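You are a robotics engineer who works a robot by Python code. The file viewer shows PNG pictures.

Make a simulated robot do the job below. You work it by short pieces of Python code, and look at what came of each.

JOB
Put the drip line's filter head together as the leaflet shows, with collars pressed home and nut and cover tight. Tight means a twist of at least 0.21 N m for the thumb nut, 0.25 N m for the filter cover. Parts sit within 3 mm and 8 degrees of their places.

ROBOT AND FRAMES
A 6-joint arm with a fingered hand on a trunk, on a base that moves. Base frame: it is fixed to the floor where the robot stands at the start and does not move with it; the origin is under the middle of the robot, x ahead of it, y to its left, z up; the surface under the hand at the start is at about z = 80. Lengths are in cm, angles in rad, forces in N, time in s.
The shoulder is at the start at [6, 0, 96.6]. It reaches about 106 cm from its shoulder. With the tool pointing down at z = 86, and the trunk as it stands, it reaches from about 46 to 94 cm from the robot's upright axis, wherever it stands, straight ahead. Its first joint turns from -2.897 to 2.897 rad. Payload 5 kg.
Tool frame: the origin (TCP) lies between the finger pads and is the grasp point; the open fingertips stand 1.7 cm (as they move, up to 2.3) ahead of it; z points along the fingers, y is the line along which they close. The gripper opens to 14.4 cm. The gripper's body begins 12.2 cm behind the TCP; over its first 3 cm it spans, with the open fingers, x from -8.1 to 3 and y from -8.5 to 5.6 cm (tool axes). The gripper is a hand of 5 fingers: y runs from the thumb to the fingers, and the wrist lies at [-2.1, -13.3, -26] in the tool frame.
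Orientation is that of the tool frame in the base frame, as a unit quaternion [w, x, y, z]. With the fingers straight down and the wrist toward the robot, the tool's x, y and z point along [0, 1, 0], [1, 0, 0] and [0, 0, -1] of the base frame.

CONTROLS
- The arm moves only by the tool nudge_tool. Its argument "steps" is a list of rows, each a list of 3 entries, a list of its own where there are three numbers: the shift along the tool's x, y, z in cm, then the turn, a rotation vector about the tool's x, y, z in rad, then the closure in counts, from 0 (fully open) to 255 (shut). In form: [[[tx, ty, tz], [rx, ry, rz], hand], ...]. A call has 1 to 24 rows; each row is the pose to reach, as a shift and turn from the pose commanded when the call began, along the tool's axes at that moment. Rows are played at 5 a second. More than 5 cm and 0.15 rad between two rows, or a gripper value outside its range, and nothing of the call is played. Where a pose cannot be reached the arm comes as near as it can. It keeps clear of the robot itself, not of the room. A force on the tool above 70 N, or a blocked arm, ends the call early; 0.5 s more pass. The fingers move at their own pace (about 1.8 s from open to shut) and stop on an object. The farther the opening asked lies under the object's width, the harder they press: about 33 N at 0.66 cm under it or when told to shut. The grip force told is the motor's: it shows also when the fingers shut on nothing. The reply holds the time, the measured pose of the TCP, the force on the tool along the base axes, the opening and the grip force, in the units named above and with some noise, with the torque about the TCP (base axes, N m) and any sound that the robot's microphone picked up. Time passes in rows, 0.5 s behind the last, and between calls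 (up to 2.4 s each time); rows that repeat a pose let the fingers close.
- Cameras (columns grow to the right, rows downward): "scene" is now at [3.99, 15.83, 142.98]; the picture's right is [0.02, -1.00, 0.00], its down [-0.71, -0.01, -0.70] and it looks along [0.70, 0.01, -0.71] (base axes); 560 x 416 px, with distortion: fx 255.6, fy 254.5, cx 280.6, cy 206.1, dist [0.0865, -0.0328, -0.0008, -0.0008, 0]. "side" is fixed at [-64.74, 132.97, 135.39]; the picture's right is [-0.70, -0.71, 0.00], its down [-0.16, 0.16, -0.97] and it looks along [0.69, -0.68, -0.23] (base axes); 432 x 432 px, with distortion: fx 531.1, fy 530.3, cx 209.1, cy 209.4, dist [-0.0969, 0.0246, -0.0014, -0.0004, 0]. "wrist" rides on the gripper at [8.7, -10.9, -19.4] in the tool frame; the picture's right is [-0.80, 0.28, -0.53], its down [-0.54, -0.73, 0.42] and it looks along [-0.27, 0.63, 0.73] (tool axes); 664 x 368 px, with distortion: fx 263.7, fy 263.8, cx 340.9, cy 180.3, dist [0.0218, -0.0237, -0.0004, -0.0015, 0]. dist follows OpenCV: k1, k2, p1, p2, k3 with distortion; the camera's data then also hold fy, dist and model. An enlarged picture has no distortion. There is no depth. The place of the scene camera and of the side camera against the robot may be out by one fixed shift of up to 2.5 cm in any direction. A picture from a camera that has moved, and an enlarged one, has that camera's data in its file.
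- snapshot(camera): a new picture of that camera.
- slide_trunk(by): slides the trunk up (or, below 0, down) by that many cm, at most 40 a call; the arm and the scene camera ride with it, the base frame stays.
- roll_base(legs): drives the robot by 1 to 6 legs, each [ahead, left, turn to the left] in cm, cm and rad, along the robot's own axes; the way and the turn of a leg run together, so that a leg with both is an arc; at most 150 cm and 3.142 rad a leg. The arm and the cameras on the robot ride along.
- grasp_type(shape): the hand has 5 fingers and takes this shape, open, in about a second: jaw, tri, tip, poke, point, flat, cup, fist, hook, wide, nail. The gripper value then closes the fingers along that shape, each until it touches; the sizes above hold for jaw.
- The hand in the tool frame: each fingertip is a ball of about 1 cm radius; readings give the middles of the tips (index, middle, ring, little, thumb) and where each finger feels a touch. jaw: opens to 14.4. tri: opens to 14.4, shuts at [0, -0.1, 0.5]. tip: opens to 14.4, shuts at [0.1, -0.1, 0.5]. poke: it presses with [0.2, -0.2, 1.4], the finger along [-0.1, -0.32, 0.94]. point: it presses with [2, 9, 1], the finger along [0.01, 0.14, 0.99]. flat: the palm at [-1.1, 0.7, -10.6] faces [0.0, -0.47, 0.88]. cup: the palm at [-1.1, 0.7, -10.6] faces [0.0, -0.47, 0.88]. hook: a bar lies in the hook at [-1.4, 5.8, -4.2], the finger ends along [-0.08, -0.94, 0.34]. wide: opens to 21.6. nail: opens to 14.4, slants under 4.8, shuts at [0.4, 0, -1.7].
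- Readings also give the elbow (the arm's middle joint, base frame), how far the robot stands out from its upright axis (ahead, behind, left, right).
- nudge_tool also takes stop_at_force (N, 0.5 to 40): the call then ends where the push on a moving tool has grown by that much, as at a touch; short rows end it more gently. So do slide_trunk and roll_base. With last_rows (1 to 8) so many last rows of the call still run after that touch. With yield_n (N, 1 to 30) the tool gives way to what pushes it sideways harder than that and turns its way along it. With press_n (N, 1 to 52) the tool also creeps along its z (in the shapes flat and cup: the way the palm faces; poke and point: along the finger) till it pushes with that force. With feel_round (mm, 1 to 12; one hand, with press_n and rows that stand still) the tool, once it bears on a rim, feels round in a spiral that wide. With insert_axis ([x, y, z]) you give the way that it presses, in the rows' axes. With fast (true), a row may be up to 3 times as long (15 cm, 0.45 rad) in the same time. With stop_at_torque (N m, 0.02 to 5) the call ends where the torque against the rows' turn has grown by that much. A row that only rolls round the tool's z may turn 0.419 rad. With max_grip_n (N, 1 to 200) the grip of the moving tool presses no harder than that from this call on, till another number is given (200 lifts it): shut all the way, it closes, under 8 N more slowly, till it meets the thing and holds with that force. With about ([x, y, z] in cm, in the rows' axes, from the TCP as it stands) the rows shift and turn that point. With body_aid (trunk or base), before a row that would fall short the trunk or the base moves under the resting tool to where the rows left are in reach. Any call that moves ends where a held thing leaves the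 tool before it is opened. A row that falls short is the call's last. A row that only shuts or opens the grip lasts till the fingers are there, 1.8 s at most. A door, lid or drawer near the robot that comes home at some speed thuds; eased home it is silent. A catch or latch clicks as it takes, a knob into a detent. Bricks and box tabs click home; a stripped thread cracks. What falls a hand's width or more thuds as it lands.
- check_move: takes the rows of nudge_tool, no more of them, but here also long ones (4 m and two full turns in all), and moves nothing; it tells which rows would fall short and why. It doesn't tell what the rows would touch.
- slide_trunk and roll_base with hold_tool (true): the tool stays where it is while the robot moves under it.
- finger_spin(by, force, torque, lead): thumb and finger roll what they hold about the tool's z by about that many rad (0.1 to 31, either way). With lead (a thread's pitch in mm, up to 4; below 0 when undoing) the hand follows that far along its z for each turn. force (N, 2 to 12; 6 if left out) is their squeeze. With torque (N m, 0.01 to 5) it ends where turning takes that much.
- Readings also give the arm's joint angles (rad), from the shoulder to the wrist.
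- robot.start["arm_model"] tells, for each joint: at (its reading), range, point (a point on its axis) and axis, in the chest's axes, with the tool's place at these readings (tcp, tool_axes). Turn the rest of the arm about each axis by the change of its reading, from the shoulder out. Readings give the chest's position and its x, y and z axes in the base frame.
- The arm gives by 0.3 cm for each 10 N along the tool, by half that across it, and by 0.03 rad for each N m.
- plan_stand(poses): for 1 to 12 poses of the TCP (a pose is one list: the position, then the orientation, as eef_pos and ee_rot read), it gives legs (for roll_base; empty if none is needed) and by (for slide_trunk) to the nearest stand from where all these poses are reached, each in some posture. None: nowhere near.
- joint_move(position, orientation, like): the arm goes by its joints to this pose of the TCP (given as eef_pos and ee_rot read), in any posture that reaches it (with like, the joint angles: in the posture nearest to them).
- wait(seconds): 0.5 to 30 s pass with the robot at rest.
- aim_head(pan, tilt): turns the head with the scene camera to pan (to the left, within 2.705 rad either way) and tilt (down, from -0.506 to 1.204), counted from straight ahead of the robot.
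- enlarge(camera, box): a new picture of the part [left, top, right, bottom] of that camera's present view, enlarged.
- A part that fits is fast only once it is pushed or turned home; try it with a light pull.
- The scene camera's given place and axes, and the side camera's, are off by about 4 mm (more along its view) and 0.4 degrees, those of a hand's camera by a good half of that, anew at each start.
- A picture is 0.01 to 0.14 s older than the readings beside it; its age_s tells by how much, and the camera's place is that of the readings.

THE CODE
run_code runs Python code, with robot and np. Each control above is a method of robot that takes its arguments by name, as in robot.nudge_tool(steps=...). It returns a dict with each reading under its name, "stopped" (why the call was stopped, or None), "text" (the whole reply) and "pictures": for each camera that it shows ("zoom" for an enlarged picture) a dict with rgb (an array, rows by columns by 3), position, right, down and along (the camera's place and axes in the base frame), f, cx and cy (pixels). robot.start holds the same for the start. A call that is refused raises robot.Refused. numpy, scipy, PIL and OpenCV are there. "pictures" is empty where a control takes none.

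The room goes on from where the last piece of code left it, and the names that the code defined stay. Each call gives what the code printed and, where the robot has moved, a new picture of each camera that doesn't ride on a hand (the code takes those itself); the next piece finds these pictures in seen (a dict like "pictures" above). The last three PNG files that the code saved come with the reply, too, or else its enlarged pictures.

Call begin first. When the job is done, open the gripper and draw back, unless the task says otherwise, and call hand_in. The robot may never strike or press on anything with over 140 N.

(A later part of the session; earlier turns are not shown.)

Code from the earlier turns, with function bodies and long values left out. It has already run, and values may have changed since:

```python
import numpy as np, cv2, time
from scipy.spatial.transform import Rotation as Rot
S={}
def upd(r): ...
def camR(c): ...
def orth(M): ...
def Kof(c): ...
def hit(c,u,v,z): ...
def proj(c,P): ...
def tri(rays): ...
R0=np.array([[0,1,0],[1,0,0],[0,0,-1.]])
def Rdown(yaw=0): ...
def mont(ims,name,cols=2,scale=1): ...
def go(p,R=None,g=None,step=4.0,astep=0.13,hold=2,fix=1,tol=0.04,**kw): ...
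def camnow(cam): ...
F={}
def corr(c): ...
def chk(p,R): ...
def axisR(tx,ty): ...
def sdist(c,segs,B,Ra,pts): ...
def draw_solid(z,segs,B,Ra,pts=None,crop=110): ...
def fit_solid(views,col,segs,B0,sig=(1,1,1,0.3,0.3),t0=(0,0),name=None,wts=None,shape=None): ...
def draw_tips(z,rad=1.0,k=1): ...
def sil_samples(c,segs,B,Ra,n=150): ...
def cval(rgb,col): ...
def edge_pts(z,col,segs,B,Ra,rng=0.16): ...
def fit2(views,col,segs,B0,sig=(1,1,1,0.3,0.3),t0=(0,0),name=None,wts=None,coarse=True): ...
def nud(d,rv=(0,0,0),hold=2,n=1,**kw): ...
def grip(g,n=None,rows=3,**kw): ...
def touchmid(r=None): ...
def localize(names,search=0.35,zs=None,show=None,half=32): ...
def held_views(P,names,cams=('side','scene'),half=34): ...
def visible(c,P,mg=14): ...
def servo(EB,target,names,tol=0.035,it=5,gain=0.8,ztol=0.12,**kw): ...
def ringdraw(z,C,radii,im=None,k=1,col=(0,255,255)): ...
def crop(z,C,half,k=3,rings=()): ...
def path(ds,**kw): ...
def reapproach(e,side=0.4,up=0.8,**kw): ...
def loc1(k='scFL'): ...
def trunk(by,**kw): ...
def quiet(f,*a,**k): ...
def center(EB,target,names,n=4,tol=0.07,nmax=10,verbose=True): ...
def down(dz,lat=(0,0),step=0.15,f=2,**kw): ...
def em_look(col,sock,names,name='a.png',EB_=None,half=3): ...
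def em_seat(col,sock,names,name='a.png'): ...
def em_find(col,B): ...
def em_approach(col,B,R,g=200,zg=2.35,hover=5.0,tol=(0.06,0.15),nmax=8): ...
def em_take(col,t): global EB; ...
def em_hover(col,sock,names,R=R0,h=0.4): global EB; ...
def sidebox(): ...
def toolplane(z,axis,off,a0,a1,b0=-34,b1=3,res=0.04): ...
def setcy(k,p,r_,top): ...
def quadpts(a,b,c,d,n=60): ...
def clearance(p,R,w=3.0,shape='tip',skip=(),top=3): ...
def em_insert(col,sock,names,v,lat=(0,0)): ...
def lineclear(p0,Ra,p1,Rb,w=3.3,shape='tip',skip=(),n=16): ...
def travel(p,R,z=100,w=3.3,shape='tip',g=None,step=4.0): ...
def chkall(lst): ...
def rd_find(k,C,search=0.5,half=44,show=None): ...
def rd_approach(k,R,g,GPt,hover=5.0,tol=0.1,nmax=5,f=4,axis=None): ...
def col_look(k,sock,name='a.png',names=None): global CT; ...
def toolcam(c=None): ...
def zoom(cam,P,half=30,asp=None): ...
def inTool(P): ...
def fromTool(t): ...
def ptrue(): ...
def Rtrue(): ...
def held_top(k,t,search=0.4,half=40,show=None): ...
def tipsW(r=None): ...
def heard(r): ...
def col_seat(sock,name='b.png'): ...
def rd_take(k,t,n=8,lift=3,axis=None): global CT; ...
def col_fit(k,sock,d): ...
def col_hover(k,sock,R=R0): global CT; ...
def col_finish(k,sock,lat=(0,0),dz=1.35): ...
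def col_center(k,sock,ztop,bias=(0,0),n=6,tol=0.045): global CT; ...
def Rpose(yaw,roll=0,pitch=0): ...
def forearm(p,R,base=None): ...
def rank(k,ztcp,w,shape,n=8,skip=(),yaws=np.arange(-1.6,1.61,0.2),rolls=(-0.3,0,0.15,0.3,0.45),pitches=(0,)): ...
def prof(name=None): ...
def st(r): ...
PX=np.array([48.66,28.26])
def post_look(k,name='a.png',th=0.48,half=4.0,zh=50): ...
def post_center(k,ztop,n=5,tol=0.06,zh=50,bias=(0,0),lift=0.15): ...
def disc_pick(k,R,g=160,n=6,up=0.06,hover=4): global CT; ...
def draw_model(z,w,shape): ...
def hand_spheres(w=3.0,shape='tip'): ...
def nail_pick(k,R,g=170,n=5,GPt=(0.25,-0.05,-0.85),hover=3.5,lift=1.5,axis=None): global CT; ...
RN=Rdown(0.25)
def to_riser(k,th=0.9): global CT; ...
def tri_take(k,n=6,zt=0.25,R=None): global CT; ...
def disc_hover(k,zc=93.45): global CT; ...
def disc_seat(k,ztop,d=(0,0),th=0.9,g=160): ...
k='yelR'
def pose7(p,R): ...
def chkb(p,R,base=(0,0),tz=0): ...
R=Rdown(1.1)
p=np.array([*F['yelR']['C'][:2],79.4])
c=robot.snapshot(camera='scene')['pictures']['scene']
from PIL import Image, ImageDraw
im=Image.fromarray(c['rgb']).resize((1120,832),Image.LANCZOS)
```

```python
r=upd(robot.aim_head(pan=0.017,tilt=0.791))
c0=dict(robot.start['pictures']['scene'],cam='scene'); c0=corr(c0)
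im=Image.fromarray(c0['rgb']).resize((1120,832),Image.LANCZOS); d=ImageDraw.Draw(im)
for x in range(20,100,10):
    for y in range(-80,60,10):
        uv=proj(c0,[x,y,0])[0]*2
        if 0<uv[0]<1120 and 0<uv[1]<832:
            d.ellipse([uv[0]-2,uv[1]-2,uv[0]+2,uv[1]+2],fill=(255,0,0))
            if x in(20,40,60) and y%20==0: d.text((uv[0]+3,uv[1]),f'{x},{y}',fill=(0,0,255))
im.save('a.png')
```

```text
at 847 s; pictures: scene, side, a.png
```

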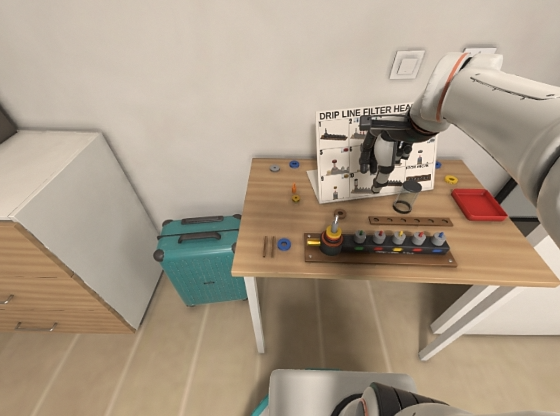

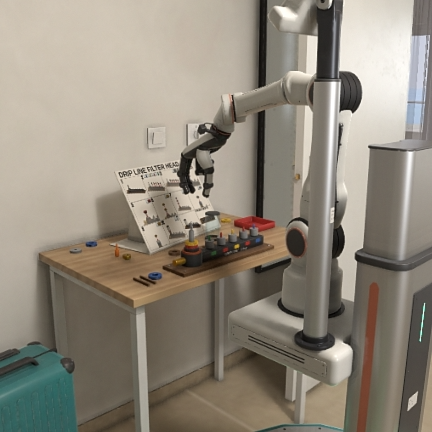

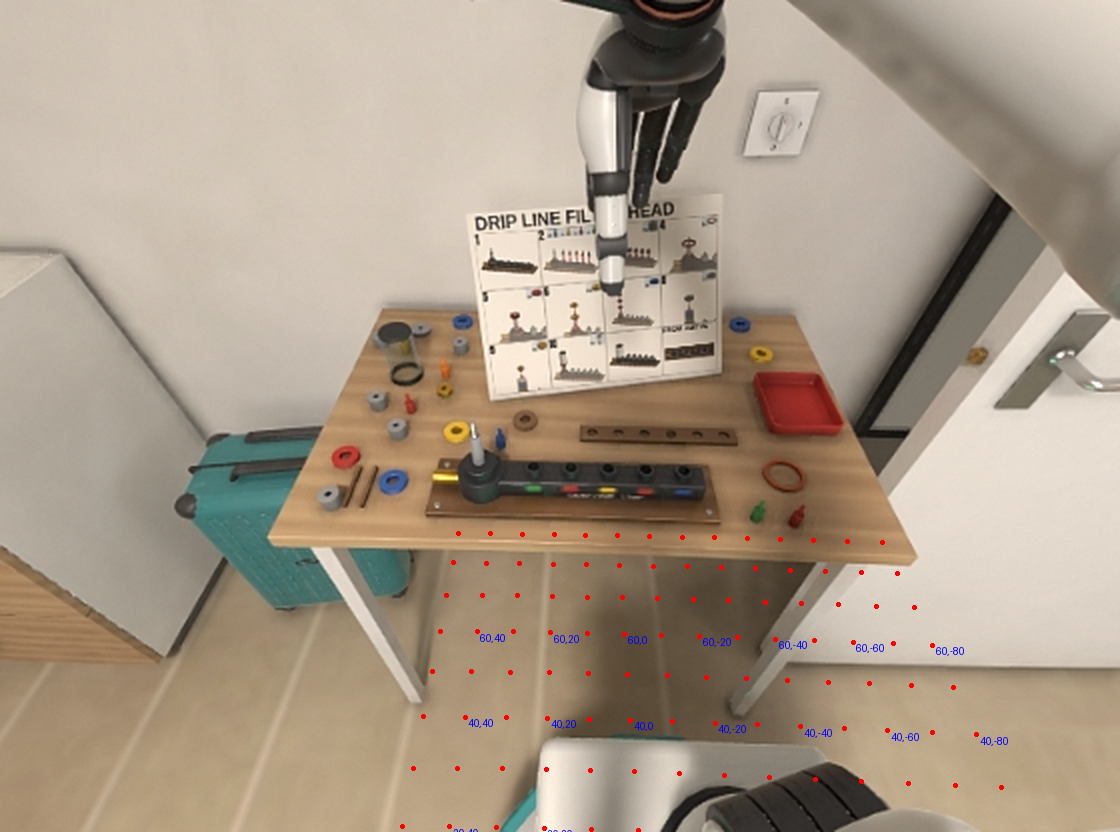

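```python
def rollto(x,y,**kw):
    bx,by,h=S['r']['robot x, y, heading']; dx,dy=x-bx,y-by
    leg=[float(np.cos(h)*dx+np.sin(h)*dy),float(-np.sin(h)*dx+np.cos(h)*dy),float(-h)]
    r=upd(robot.roll_base(legs=[leg],**kw)); print('base',r['robot x, y, heading'],r['stopped'],S['p'],heard(r)); return r
r=go([51,18,103],R0,fix=0,step=2.5)
print(lineclear(S['p'],S['R'],S['p']+[10,-24,0],R0,5.3,'tri'))
r=rollto(10,2)
r=upd(robot.slide_trunk(by=8)); print(r['text'])
k='yelR'; R=Rdown(1.1); C=F[k]['C']
print([clearance([C[0],C[1],z],R,5,'nail',skip=(k,),top=2) for z in (99,95,90,85,79.4)])
for z in (99,88,79.4): print(chk([C[0],C[1],z],R).split('\nfingertips')[0])
```

```text
('cover', 11.3)
base [10.39, 2.28, 0.001] None [ 61.22  -5.76 103.05] []
time: 851.3
eef_pos: [61.25, -5.65, 111.01]
ee_rot: [-0.001, 0.707, 0.707, 0.001]
ft_force: [-0.1, 0.5, -0.1]
ft_torque: [-0.01, -0.05, 0.01]
gripper_width: 5.35
grasp_force: 0.0
shape: tri
fingertips: [[1.23, 3.7, 0.62], [-1.24, 3.72, 0.5], [-3.6, -1.05, -7.9], [-5.25, -1.23, -8.65], [0.0, -3.83, 0.44]]
joint angles: [0.309, -0.332, 0.0, 2.073, 0.019, 0.93, -0.684]
elbow: [8.88, 4.55, 140.24]
trunk travel left (down, up): [-46.6, 12.4]
robot x, y, heading: [10.41, 2.28, 0.001]
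stands out: [59.9, 31.9, 31.9, 31.9]
chest position: [10.36, 2.28, 105.5]
chest axes: [[1.0, -0.0028, -0.0003], [0.0028, 1.0, -0.0003], [0.0003, 0.0002, 1.0]]
head pan, tilt: [0.017, 0.792]
[[('leaf', 4.9), ('wall', 6.1)], [('leaf', 3.3), ('wall', 6.1)], [('leaf', 1.9), ('wall', 6.1)], [('leaf', 2.0), ('tray', 4.9)], [('tray', 2.4), ('blueR', 2.9)]]
every row is in reach
every row is in reach
every row is in reach
at 851 s; pictures: scene, side
```

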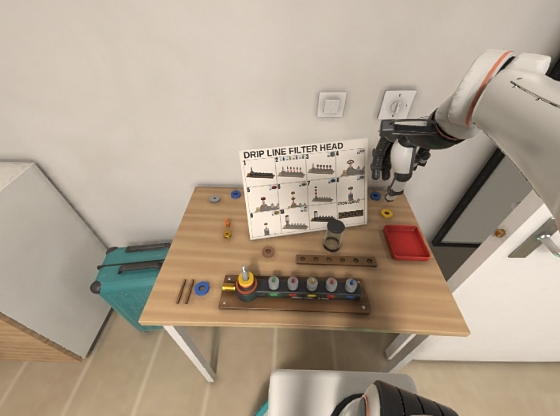

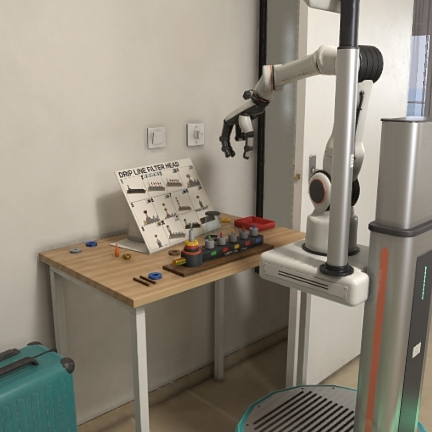

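```python
c1=corr(camnow('scene'))
def ray(c,u,v):
    P=hit(c,u,v,0.0); d=P-np.array(c['position']); return np.array(c['position'],float),d/np.linalg.norm(d)
def tri_(rs):
    A=np.zeros((3,3)); b=np.zeros(3)
    for o,d in rs: M_=np.eye(3)-np.outer(d,d); A+=M_; b+=M_@o
    return np.linalg.solve(A,b)
print('latch',tri_([ray(c0,488.5,177.5),ray(c1,499.5,233)]))
z=robot.enlarge(camera='scene',box=[400,130,560,400])['pictures']['zoom']; Image.fromarray(z['rgb']).save('a.png')
DOOR=np.array([56,-39.])
def doorclear(p,R):
    b=np.array(S['r']['chest position'][:2])+[6,0]; w=(np.array(p)+R@[-2.1,-13.3,-26])[:2]
    P=w+np.outer(np.linspace(0,1,60),b-w); return round(float(np.linalg.norm(P-DOOR,axis=1).min()),1)
for p,y in [([61,-6,111],0),([72,-16,100],0.3),([76.3,-18.5,99.5],0.7),([80.56,-21,99],1.1)]: print(p,doorclear(p,Rdown(y)),clearance(p,Rdown(y),5,'nail',top=1))
```

```text
Traceback (most recent call last):
  File "code6", line 12, in hit
    o,d=ray(c,u,v); return o+d*(z-o[2])/d[2]
        ~~~^^^^^^^
  File "code124", line 3, in ray
    P=hit(c,u,v,0.0); d=P-np.array(c['position']); return np.array(c['position'],float),d/np.linalg.norm(d)
  File "code6", line 12, in hit
    o,d=ray(c,u,v); return o+d*(z-o[2])/d[2]
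        ~~~^^^^^^^
  File "code124", line 3, in ray
    P=hit(c,u,v,0.0); d=P-np.array(c['position']); return np.array(c['position'],float),d/np.linalg.norm(d)
RecursionError: maximum recursion depth exceeded
at 851 s; pictures: none, as the robot has not moved
```

```python
import linecache
def ray(c,u,v):
    if 'dist' in c and c['dist'] is not None:
        x,y=cv2.undistortPoints(np.array([[[u,v]]],float),Kof(c),np.array(c['dist'],float))[0,0]
    else: x=(u-c['cx'])/c['f']; y=(v-c['cy'])/c.get('fy',c['f'])
    d=orth(camR(c))@np.array([x,y,1.]); return np.array(c['position'],float),d/np.linalg.norm(d)
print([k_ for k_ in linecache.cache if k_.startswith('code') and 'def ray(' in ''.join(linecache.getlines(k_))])
print('latch',tri([ray(c0,488.5,177.5),ray(c1,499.5,233)]))
z=robot.enlarge(camera='scene',box=[400,130,560,400])['pictures']['zoom']; Image.fromarray(z['rgb']).save('a.png')
DOOR=np.array([56,-39.])
def doorclear(p,R):
    b=np.array(S['r']['chest position'][:2])+[6,0]; w=(np.array(p)+R@[-2.1,-13.3,-26])[:2]
    P=w+np.outer(np.linspace(0,1,60),b-w); return round(float(np.linalg.norm(P-DOOR,axis=1).min()),1)
for p,y in [([61,-6,111],0),([72,-16,100],0.3),([76.3,-18.5,99.5],0.7),([80.56,-21,99],1.1)]: print(p,doorclear(p,Rdown(y)),clearance(p,Rdown(y),5,'nail',top=1))
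```

```text
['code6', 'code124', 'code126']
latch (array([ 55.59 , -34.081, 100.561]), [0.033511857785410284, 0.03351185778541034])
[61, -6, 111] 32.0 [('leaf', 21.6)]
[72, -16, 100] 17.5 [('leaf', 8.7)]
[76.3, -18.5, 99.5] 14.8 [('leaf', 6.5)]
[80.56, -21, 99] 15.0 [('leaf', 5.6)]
at 851 s; pictures: a.png
```

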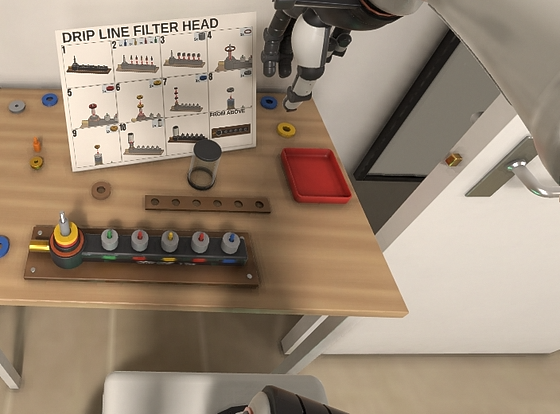

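```python
DOOR=np.array([56,-34.])
r=upd(robot.grasp_type(shape='nail')); r=grip(163,rows=10); r=grip(170,rows=5); st(r)
k='yelR'; R=Rdown(1.05); C=F[k]['C']
for p,y in [([72,-16,100],0.3),([80.56,-20.5,98],1.05)]:
    print(p,doorclear(p,Rdown(y))); r=go(p,Rdown(y),fix=0,step=2.5,hold=0,stop_at_force=8) if y>1 else go(p,Rdown(y),fix=0,step=3,hold=0)
r=go([C[0],C[1]-0.3,88],R,fix=0,step=2,stop_at_force=5); st(r)
P,sc_,z=rd_find(k,C,1.0); print(P,sc_)
mont([dict(rgb=ringdraw(z,P,F[k]['radii'])),robot.snapshot(camera='wrist')['pictures']['wrist']],'a.png',2)
```

```text
170 [ 61.25  -5.66 111.05] 4.49 0.0 [0.17, -0.02, 0.01] None [0.2, 3.43, -1.61] [0.24, -3.56, -1.69]
[72, -16, 100] 12.7
[80.56, -20.5, 98] 10.9
170 [ 80.58 -20.24  88.  ] 4.49 0.0 [0.23, -0.04, 0.09] None [0.2, 3.43, -1.61] [0.22, -3.49, -1.77]
[ 80.529 -19.994  80.98 ] 1.4175573089078934
at 869 s; pictures: scene, side, a.png
```

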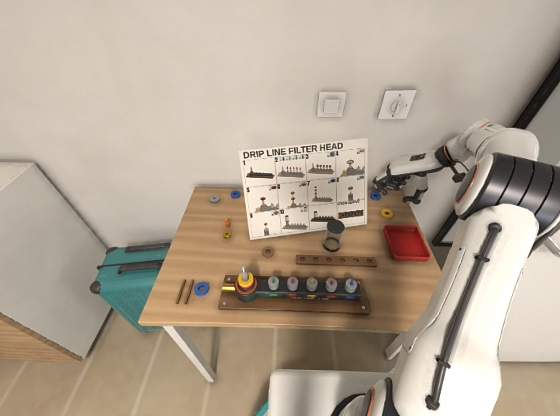

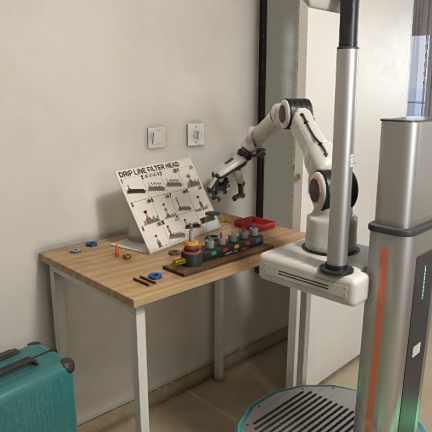

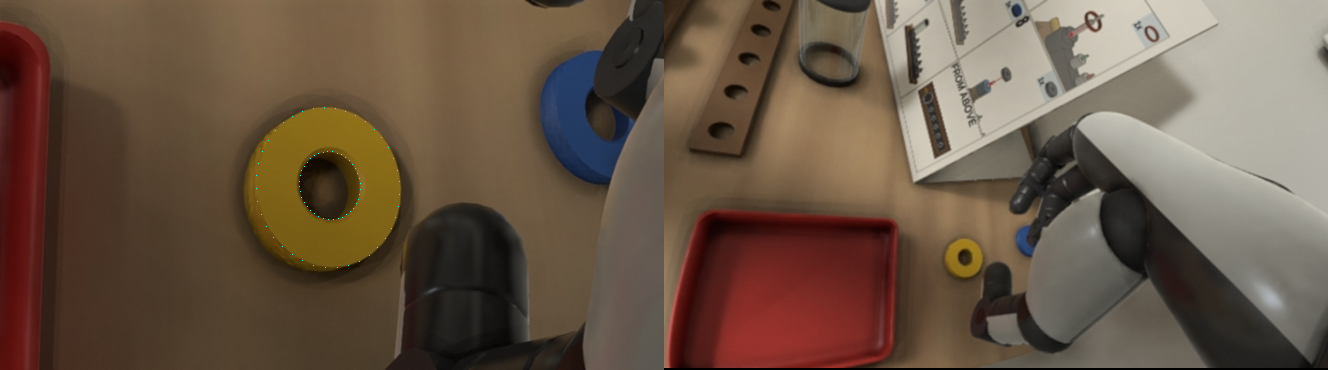

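```python
t=nail_pick(k,R)
```

```text
hover [ 80.392 -20.094  80.98 ] [-0.167 -0.082  0.   ] 1.23
 in tool [ 0.287 -0.123 -0.984] 1.25
STOPPED stopped in row 9: the force on the tool changed by as much as was asked; the commanded pose now lies on the row's line, as far along as the tool got
170 [ 80.62 -20.07  79.56] 4.54 0.0 [-0.06, 0.71, 2.1] [[0.72, 2.91, -0.49], None, None, None, None] [0.2, 3.43, -1.61] [0.22, -3.49, -1.77]
[ 0.161 -0.18  -1.476]
255 [ 80.65 -20.04  79.43] 3.53 5.0 [0.48, 0.58, 1.64] [[0.51, 1.97, -1.2], None, None, None, [0.19, -1.93, -1.45]] [0.25, 2.65, -1.68] [0.33, -2.79, -1.79]
255 [ 80.64 -20.02  79.42] 3.53 4.6 [0.67, 0.12, 2.14] [[0.41, 1.95, -1.25], None, None, None, [0.15, -1.94, -1.53]] [0.25, 2.65, -1.68] [0.33, -2.79, -1.79]
255 [ 80.71 -20.12  80.67] 3.5 5.2 [-0.56, -0.2, -0.04] [[0.43, 2.0, -1.51], None, None, None, [0.15, -1.89, -1.47]] [0.33, 2.69, -1.6] [0.33, -2.79, -1.79]
255 [ 80.7  -20.12  80.66] 3.5 5.2 [0.16, 0.14, -0.09] [[0.43, 2.0, -1.51], None, None, None, [0.22, -1.96, -1.55]] [0.33, 2.69, -1.6] [0.33, -2.79, -1.79]
[ 0.184 -0.055 -1.518] 1.0604073444569104
at 882 s; pictures: scene, side, a.png, c.png
```

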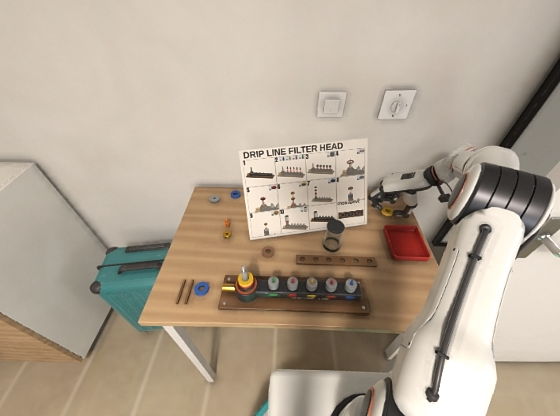

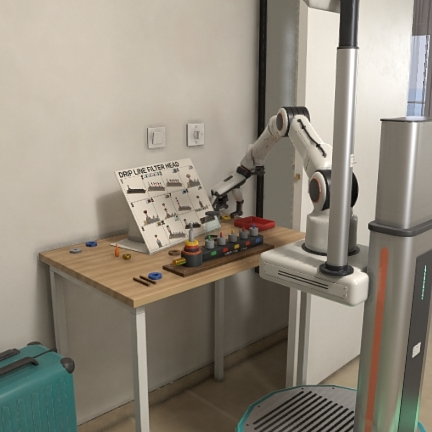

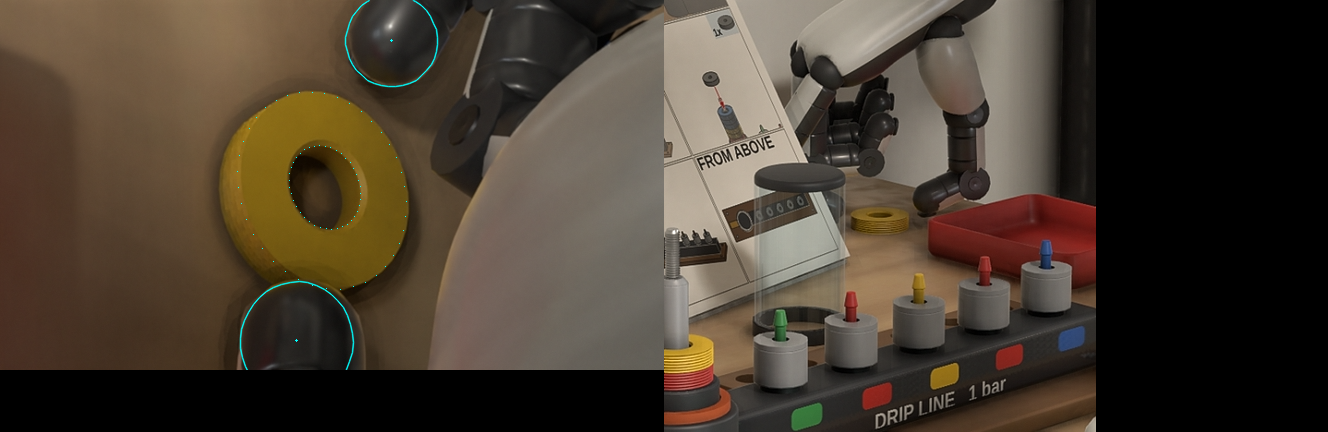

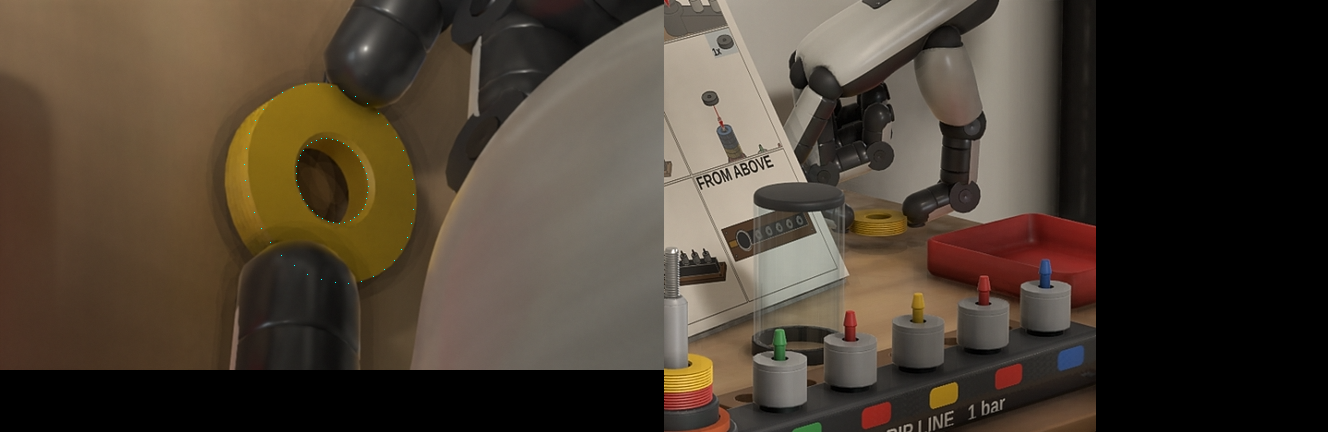

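```python
dc=[doorclear(np.array([80.7,-20.1,98.5])*(1-s)+s*np.array([59.9,-8.3,98.5]),Rdown(1.05*(1-s)+0.25*s)) for s in np.linspace(0,1,6)]; print(dc)
tx=chk([59.9,-8.3,80.2],RN).split('\nfingertips')[0]; print(tx)
assert min(dc)>9 and tx.startswith('every')
if to_riser(k,th=0.9)>0.8: t=tri_take(k,zt=0.25)
print(S['r']['joint angles'])
```

```text
[11.2, 11.0, 11.0, 12.2, 16.4, 22.1]
every row is in reach
path ('leaf', 4.8)
255 [59.71 -8.1  81.02] 3.5 4.6 [0.68, -0.21, -0.33] [[0.43, 2.09, -1.5], None, None, None, [0.25, -1.9, -1.48]] [0.33, 2.69, -1.6] [0.33, -2.79, -1.79]
STOPPED stopped in row 12: the force on the tool changed by as much as was asked; the commanded pose now lies on the row's line, as far along as the tool got
255 [59.52 -8.01 80.17] 3.5 4.7 None [[0.44, 2.07, -1.5], None, None, None, [0.23, -1.93, -1.5]] [0.26, 2.64, -1.66] [0.33, -2.79, -1.79]
on strip [59.419 -7.779 81.63 ] 1.3837899362915849
hover [59.507 -7.841 81.63 ] [ 0.087 -0.062  0.   ] 1.4
 in tool [-0.121  0.204  0.2  ] 1.41
 in tool [ 0.025 -0.035  0.301] 1.42
255 [59.52 -7.88 82.07] 2.96 5.5 [-0.06, 0.0, 0.56] [[0.81, 1.83, 0.64], [-0.8, 1.8, 0.64], None, None, [0.14, -1.87, 0.44]] [1.22, 2.62, 0.61] [0.07, -2.79, 0.51]
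255 [59.7  -7.81 83.98] 3.13 6.1 [-0.04, -0.17, -0.29] [[0.82, 1.86, 0.51], [-0.85, 1.87, 0.47], None, None, [-0.02, -1.85, 0.45]] [1.2, 2.53, 0.5] [0.05, -2.71, 0.42]
255 [59.69 -7.81 83.96] 3.16 5.9 [-0.04, -0.06, -0.04] [[0.82, 1.8, 0.51], [-0.82, 1.75, 0.45], None, None, [-0.01, -1.92, 0.36]] [1.2, 2.53, 0.5] [0.05, -2.71, 0.42]
[-0.061 -0.001  0.355] 1.130694528791643
[0.417, 0.047, 0.0, 2.459, 1.307, 0.358, -1.906]
at 910 s; pictures: scene, side, b.png, a.png, c.png
```

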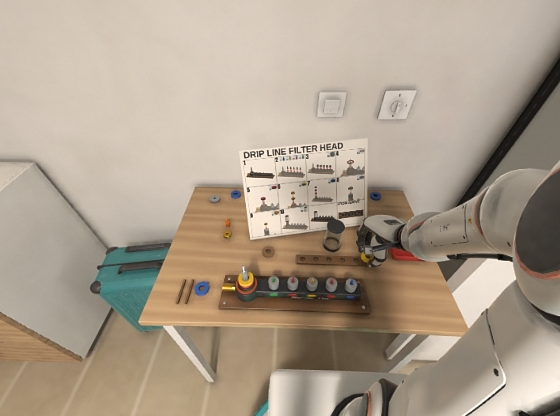

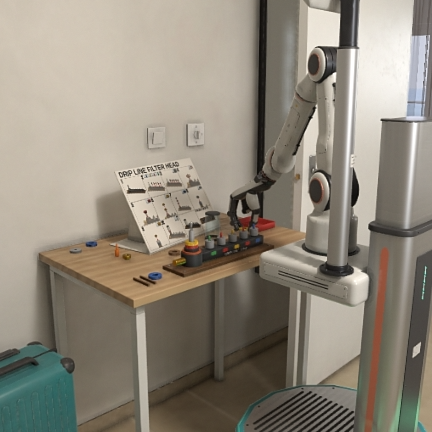

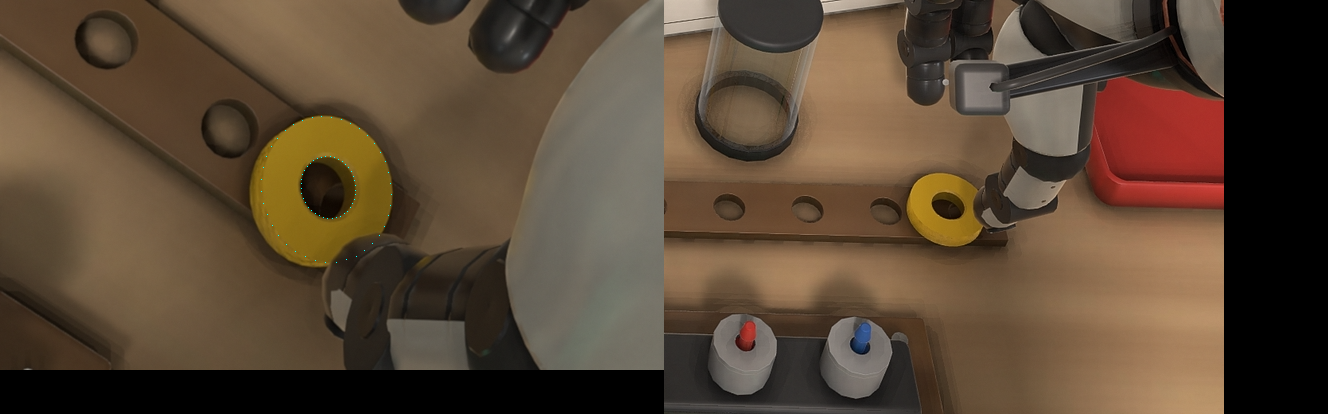

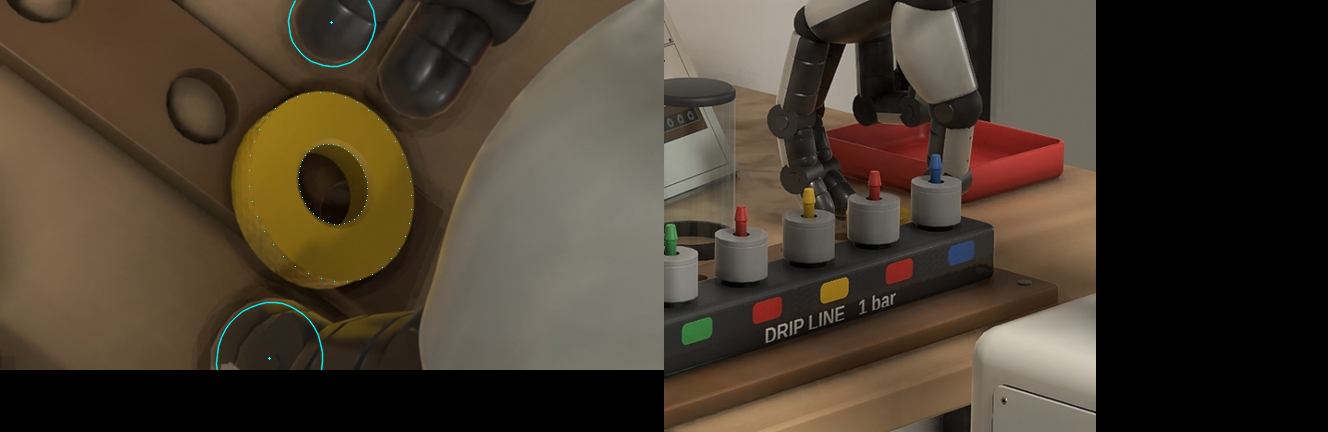

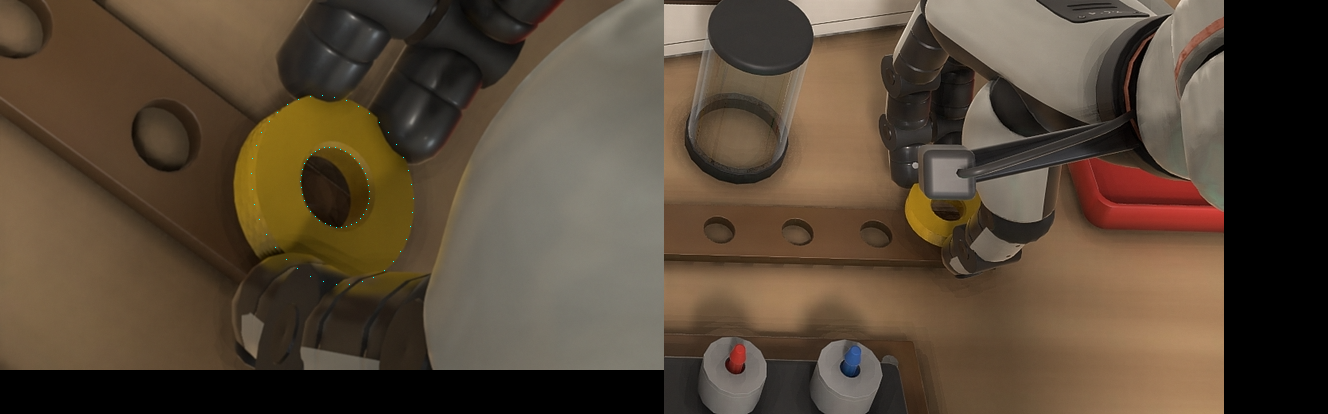

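```python
def back_to_post():
    r=go([*S['p'][:2],96],fix=0,step=2.5,hold=0); r=go([63,-10,107],R0,fix=0,step=2.5)
    up_=S['r']['chest position'][2]-97.6
    r=upd(robot.slide_trunk(by=-float(up_))); print(S['p'])
    r=rollto(0,26.2); st(r)
back_to_post()
o=disc_hover(k); print(o)
```

```text
[ 63.17 -10.05  99.64]
base [-0.0, 26.24, -0.004] None [53.04 13.73 99.39] []
255 [53.04 13.73 99.39] 2.95 6.0 None [[0.8, 1.84, 0.61], [-0.88, 1.77, 0.58], None, None, [0.18, -1.92, 0.47]] [1.21, 2.53, 0.51] [0.1, -2.76, 0.49]
255 [48.77 28.19 97.54] 2.97 5.5 [-0.2, 0.58, 0.28] [[0.85, 1.85, 0.54], [-0.76, 1.77, 0.66], None, None, [-0.13, -1.91, 0.52]] [1.21, 2.53, 0.51] [0.04, -2.82, 0.51]
[-0.061 -0.001  0.355] -> [-0.001 -0.038  0.355] 0.877365497289723
e [-0.063  0.116  0.066]
 err [ 0.026  0.047 -0.305] mean [ 0.026  0.047 -0.305] 0.88
 err [ 0.121  0.028 -0.016] mean [ 0.06   0.014 -0.008] 0.83
 err [-0.007  0.002  0.017] mean [-0.002  0.001  0.006] 0.84
top [48.667 28.258 93.432] rel [ 0.007 -0.002] in tool [-0.004 -0.038  0.355] 0.84 F [0.4, 0.1, -0.4]
(array([48.667, 28.258, 93.432]), array([-0.002,  0.001,  0.006]))
at 926 s; pictures: scene, side, a.png
```

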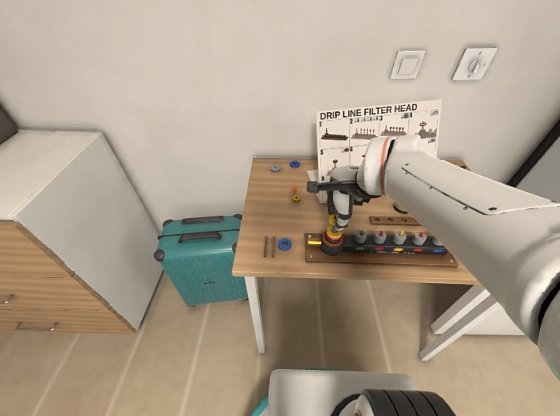

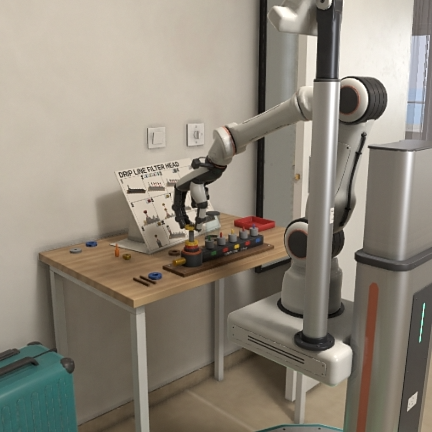

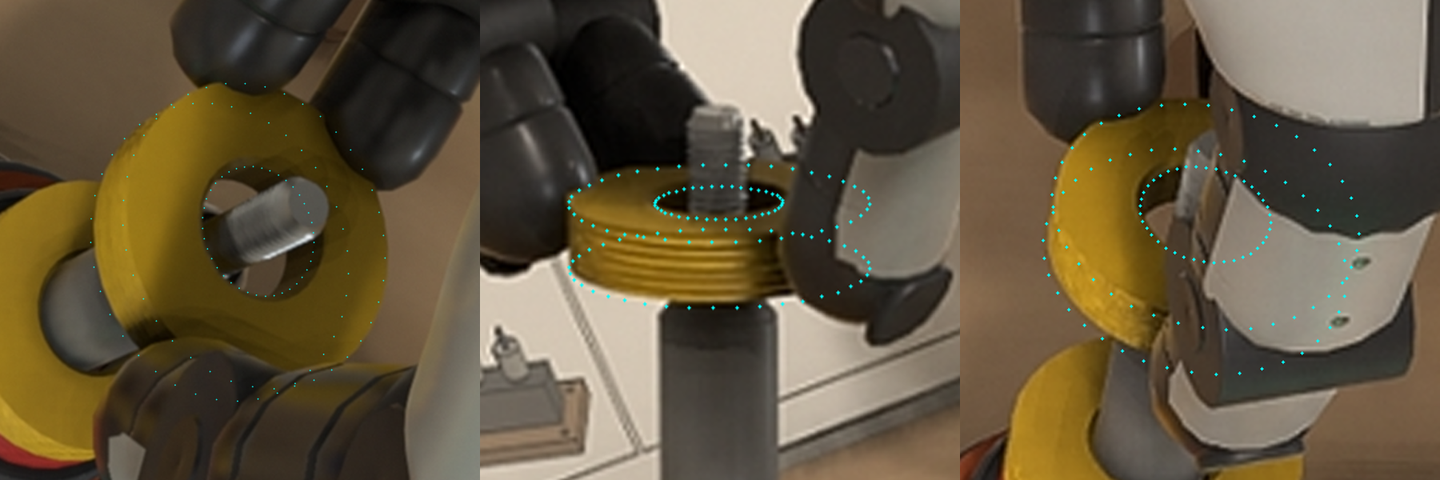

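```python
ok=disc_seat(k,89.5,(0.01,0.01)); print(ok)
if ok: setcy('stack',PX,2.05,89.55)
```

```text
[48.67 28.3  89.93] [0.3, -0.9, -0.1] [[0.82, 1.84, 0.64], [-0.83, 1.67, 0.61], None, None, [0.07, -1.86, 0.56]] []
top [48.654 28.294 89.491] rel [-0.006  0.034] in tool [-0.016 -0.057  0.355] 0.78 F [-0.12, 0.15, -0.13]
[]
seated (array([48.711, 28.303, 89.5  ]), 1, np.float64(1.0647917527086659))
True
at 937 s; pictures: scene, side, a.png, b.png
```

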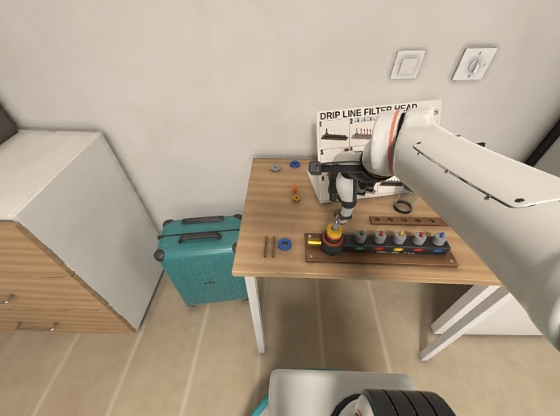

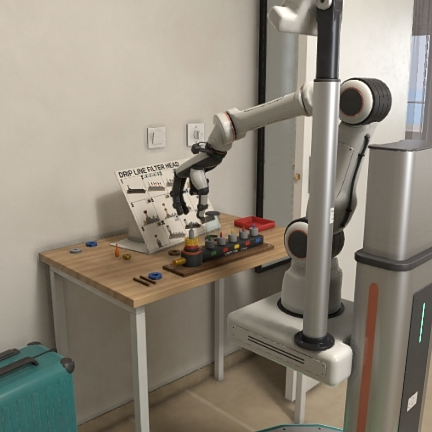

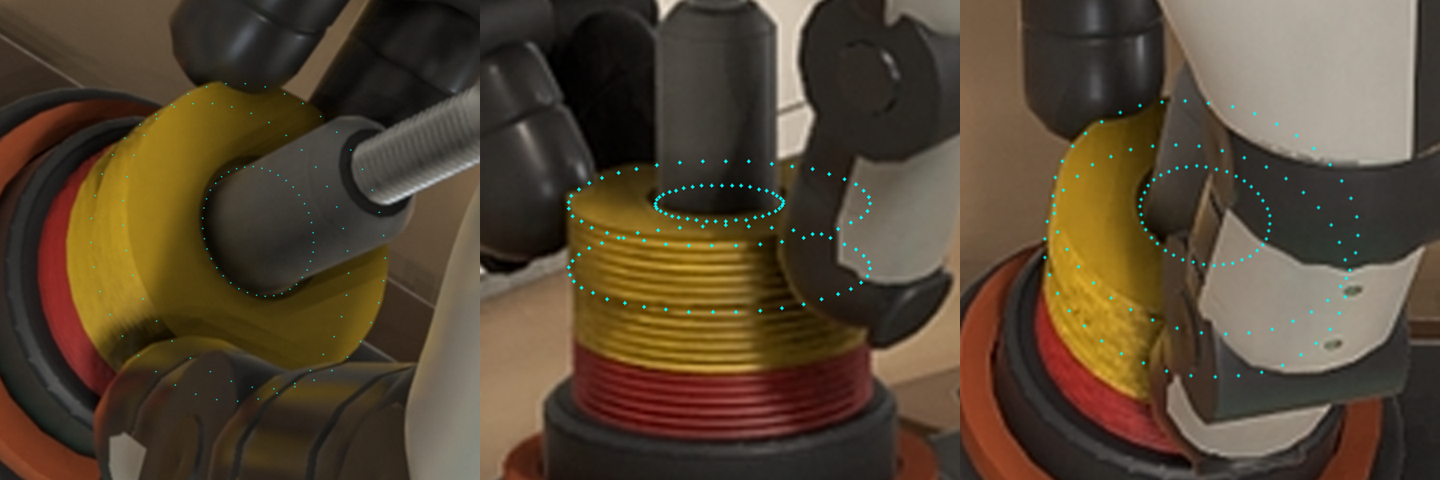

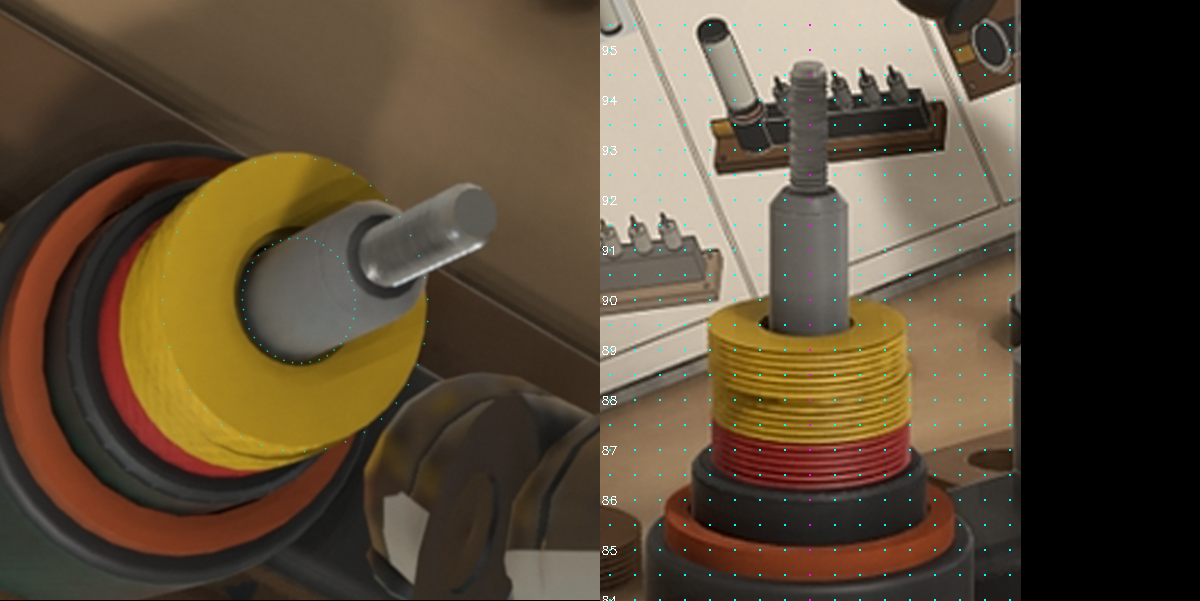

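```python
k='blue1'; C=F[k]['C']
for yaw in (0.2,0.1,0.0,-0.1,-0.2,-0.3):
    print(yaw,[clearance([C[0],C[1],z],Rdown(yaw),5.0,'nail',skip=(k,),top=3) for z in (84,79.4)])
print(chk([C[0],C[1],79.4],R0).split('\nfingertips')[0])
```

```text
0.2 [[('strip_1_15', 4.0), ('strip_1_14', 4.1), ('strip_1_13', 4.2)], [('strip_1_15', 0.8), ('strip_1_14', 1.0), ('strip_1_13', 1.3)]]
0.1 [[('strip_1_15', 4.2), ('strip_1_14', 4.2), ('strip_1_13', 4.4)], [('strip_1_15', 1.2), ('strip_1_14', 1.4), ('strip_1_13', 1.6)]]
0.0 [[('strip_1_2', 4.3), ('strip_1_15', 4.3), ('strip_1_1', 4.3)], [('strip_1_2', 1.5), ('strip_1_1', 1.5), ('strip_1_3', 1.5)]]
-0.1 [[('stack', 4.1), ('strip_1_2', 4.2), ('strip_1_1', 4.2)], [('strip_1_2', 1.1), ('strip_1_1', 1.1), ('strip_1_0', 1.2)]]
-0.2 [[('stack', 3.7), ('strip_1_2', 4.0), ('strip_1_1', 4.0)], [('strip_1_0', 0.7), ('strip_1_1', 0.7), ('strip_1_2', 0.8)]]
-0.3 [[('stack', 3.4), ('strip_1_2', 3.9), ('strip_1_3', 3.9)], [('strip_1_0', 0.3), ('strip_1_1', 0.3), ('strip_1_2', 0.4)]]
every row is in reach
at 937 s; pictures: scene, side
```

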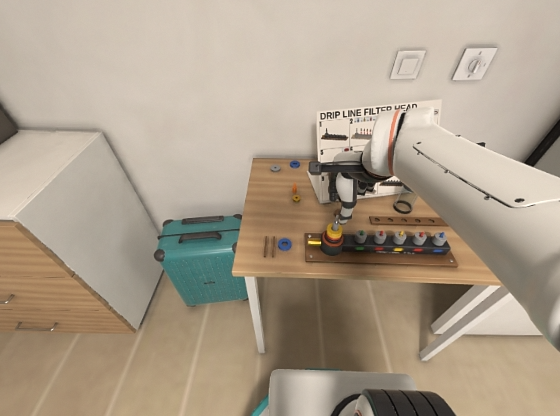

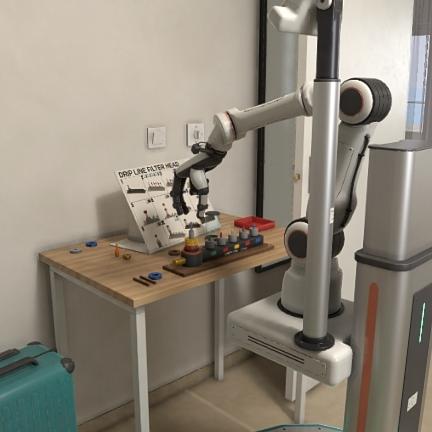

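```python
R=R0
r=travel(C,R,z=99.5,w=5.3,shape='tri'); st(r)
r=upd(robot.grasp_type(shape='nail')); r=grip(163,rows=10); r=grip(170,rows=5); st(r)
print([clearance([C[0],C[1],z],R,5,'nail',skip=(k,),top=2) for z in (95,90,85,80)])
r=go([C[0],C[1],88],R,fix=0,step=2.5)
t=nail_pick(k,R)
```

```text
160 [49.78 42.09 99.63] 5.14 0.1 [-0.01, 0.41, 0.05] None [1.17, 3.67, 0.58] [-0.02, -3.76, 0.44]
170 [49.79 42.09 99.63] 4.41 0.1 [-0.03, -0.1, 0.05] None [0.23, 3.42, -1.56] [0.21, -3.56, -1.83]
[[('rod', 8.8), ('post', 10.5)], [('rod', 6.3), ('post', 7.0)], [('stack', 4.8), ('strip_1_15', 5.2)], [('strip_1_2', 1.6), ('strip_1_1', 1.6)]]
hover [49.711 41.796 80.98 ] [0.018 0.014 0.   ] 1.13
 in tool [ 0.242 -0.142 -0.79 ] 1.11
170 [49.97 41.6  79.51] 4.52 0.1 [0.05, -0.51, 1.95] [[0.72, 2.89, -0.46], None, None, None, None] [0.23, 3.42, -1.56] [0.21, -3.56, -1.83]
[ 0.182 -0.263 -1.538]
255 [49.95 41.57 79.49] 3.52 5.0 [0.46, 0.1, 2.1] [[0.33, 2.03, -1.22], None, None, None, [0.34, -1.91, -1.6]] [0.32, 2.68, -1.58] [0.28, -2.79, -1.79]
255 [49.95 41.57 79.49] 3.52 4.9 [0.69, 0.16, 2.47] [[0.44, 2.0, -1.21], None, None, None, [0.41, -1.98, -1.49]] [0.32, 2.68, -1.58] [0.28, -2.79, -1.79]
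255 [49.85 41.54 80.85] 3.49 4.9 [-0.11, 0.27, -0.04] [[0.16, 1.95, -1.42], None, None, None, [0.37, -1.91, -1.34]] [0.32, 2.68, -1.58] [0.28, -2.79, -1.79]
255 [49.85 41.54 80.84] 3.49 5.7 [-0.13, -0.25, -0.09] [[0.24, 1.96, -1.36], None, None, None, [0.35, -1.85, -1.44]] [0.32, 2.68, -1.58] [0.28, -2.79, -1.79]
[ 0.179 -0.043 -1.514] 0.9084073815293326
at 961 s; pictures: scene, side, a.png, c.png
```

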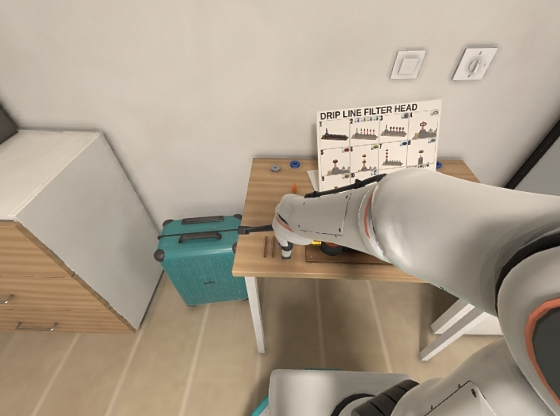

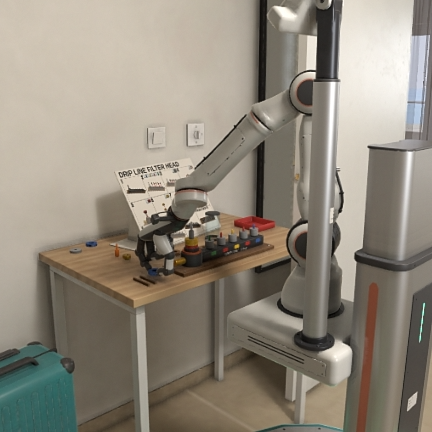

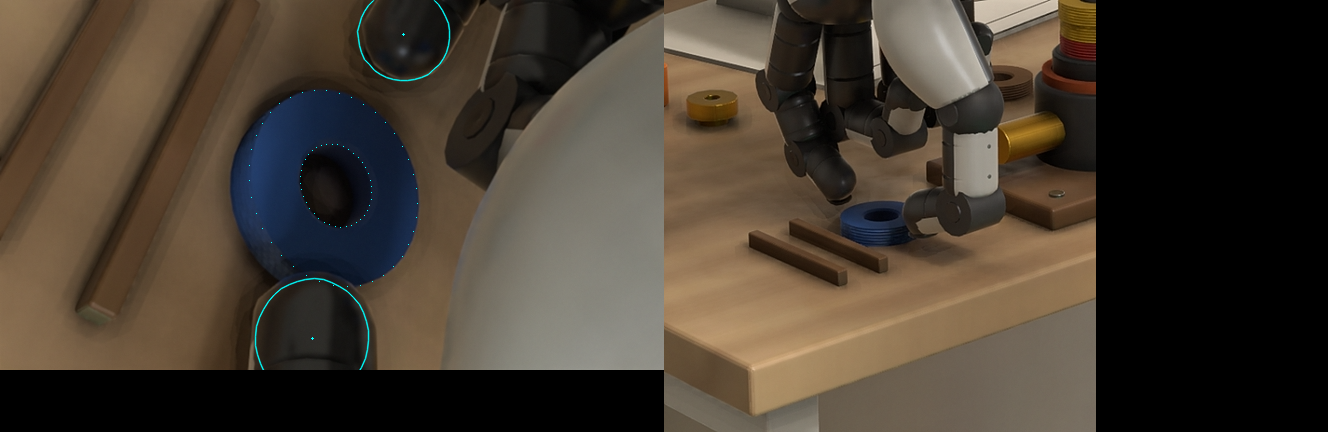

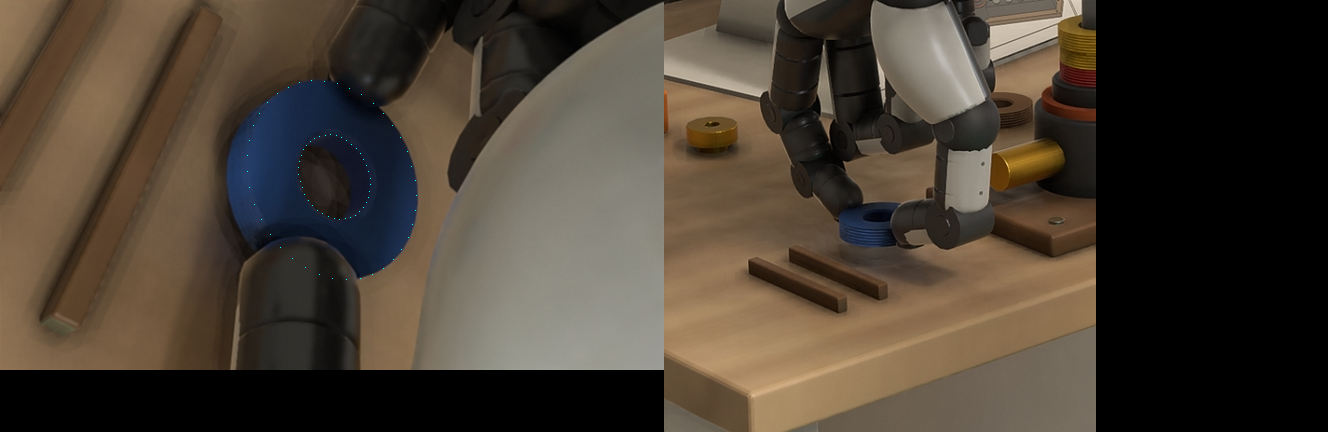

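```python
LOCF=['scFL','scNL','brown','c1']
if to_riser(k,th=0.9)>0.8: t=tri_take(k,zt=0.25)
```

```text
path ('rod', 4.3)
255 [59.79 -8.02 81.01] 3.46 5.4 [0.17, 0.02, -0.97] [[0.22, 2.04, -1.38], None, None, None, [0.4, -1.96, -1.41]] [0.32, 2.68, -1.58] [0.28, -2.79, -1.79]
STOPPED stopped in row 10: the force on the tool changed by as much as was asked; the commanded pose now lies on the row's line, as far along as the tool got
255 [59.76 -8.   80.15] 3.46 5.4 None [[0.2, 2.02, -1.37], None, None, None, [0.44, -1.86, -1.46]] [0.32, 2.68, -1.58] [0.28, -2.79, -1.79]
on strip [59.651 -7.848 81.63 ] 1.27045552616419
hover [59.615 -7.786 81.63 ] [-0.035  0.062  0.   ] 1.23
 in tool [-0.08   0.054  0.346] 1.22
255 [59.7  -7.78 81.86] 3.47 5.4 [-0.01, 0.06, 0.15] [[0.91, 1.76, 0.49], [-0.94, 1.83, 0.49], None, None, [0.0, -1.99, 0.46]] [1.24, 2.44, 0.48] [0.15, -2.91, 0.41]
255 [59.62 -7.59 83.75] 3.36 5.7 [0.28, -0.06, 0.36] [[0.94, 1.75, 0.47], [-1.03, 1.79, 0.51], None, None, [-0.03, -1.93, 0.36]] [1.23, 2.65, 0.46] [-0.03, -2.91, 0.38]
255 [59.62 -7.59 83.73] 3.36 6.2 [-0.19, -0.03, -0.34] [[0.97, 1.8, 0.46], [-1.0, 1.78, 0.51], None, None, [-0.04, -2.05, 0.43]] [1.23, 2.65, 0.46] [-0.03, -2.91, 0.38]
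[-0.057 -0.025  0.288] 1.1127608568110496
at 990 s; pictures: scene, side, b.png, a.png, c.png
```

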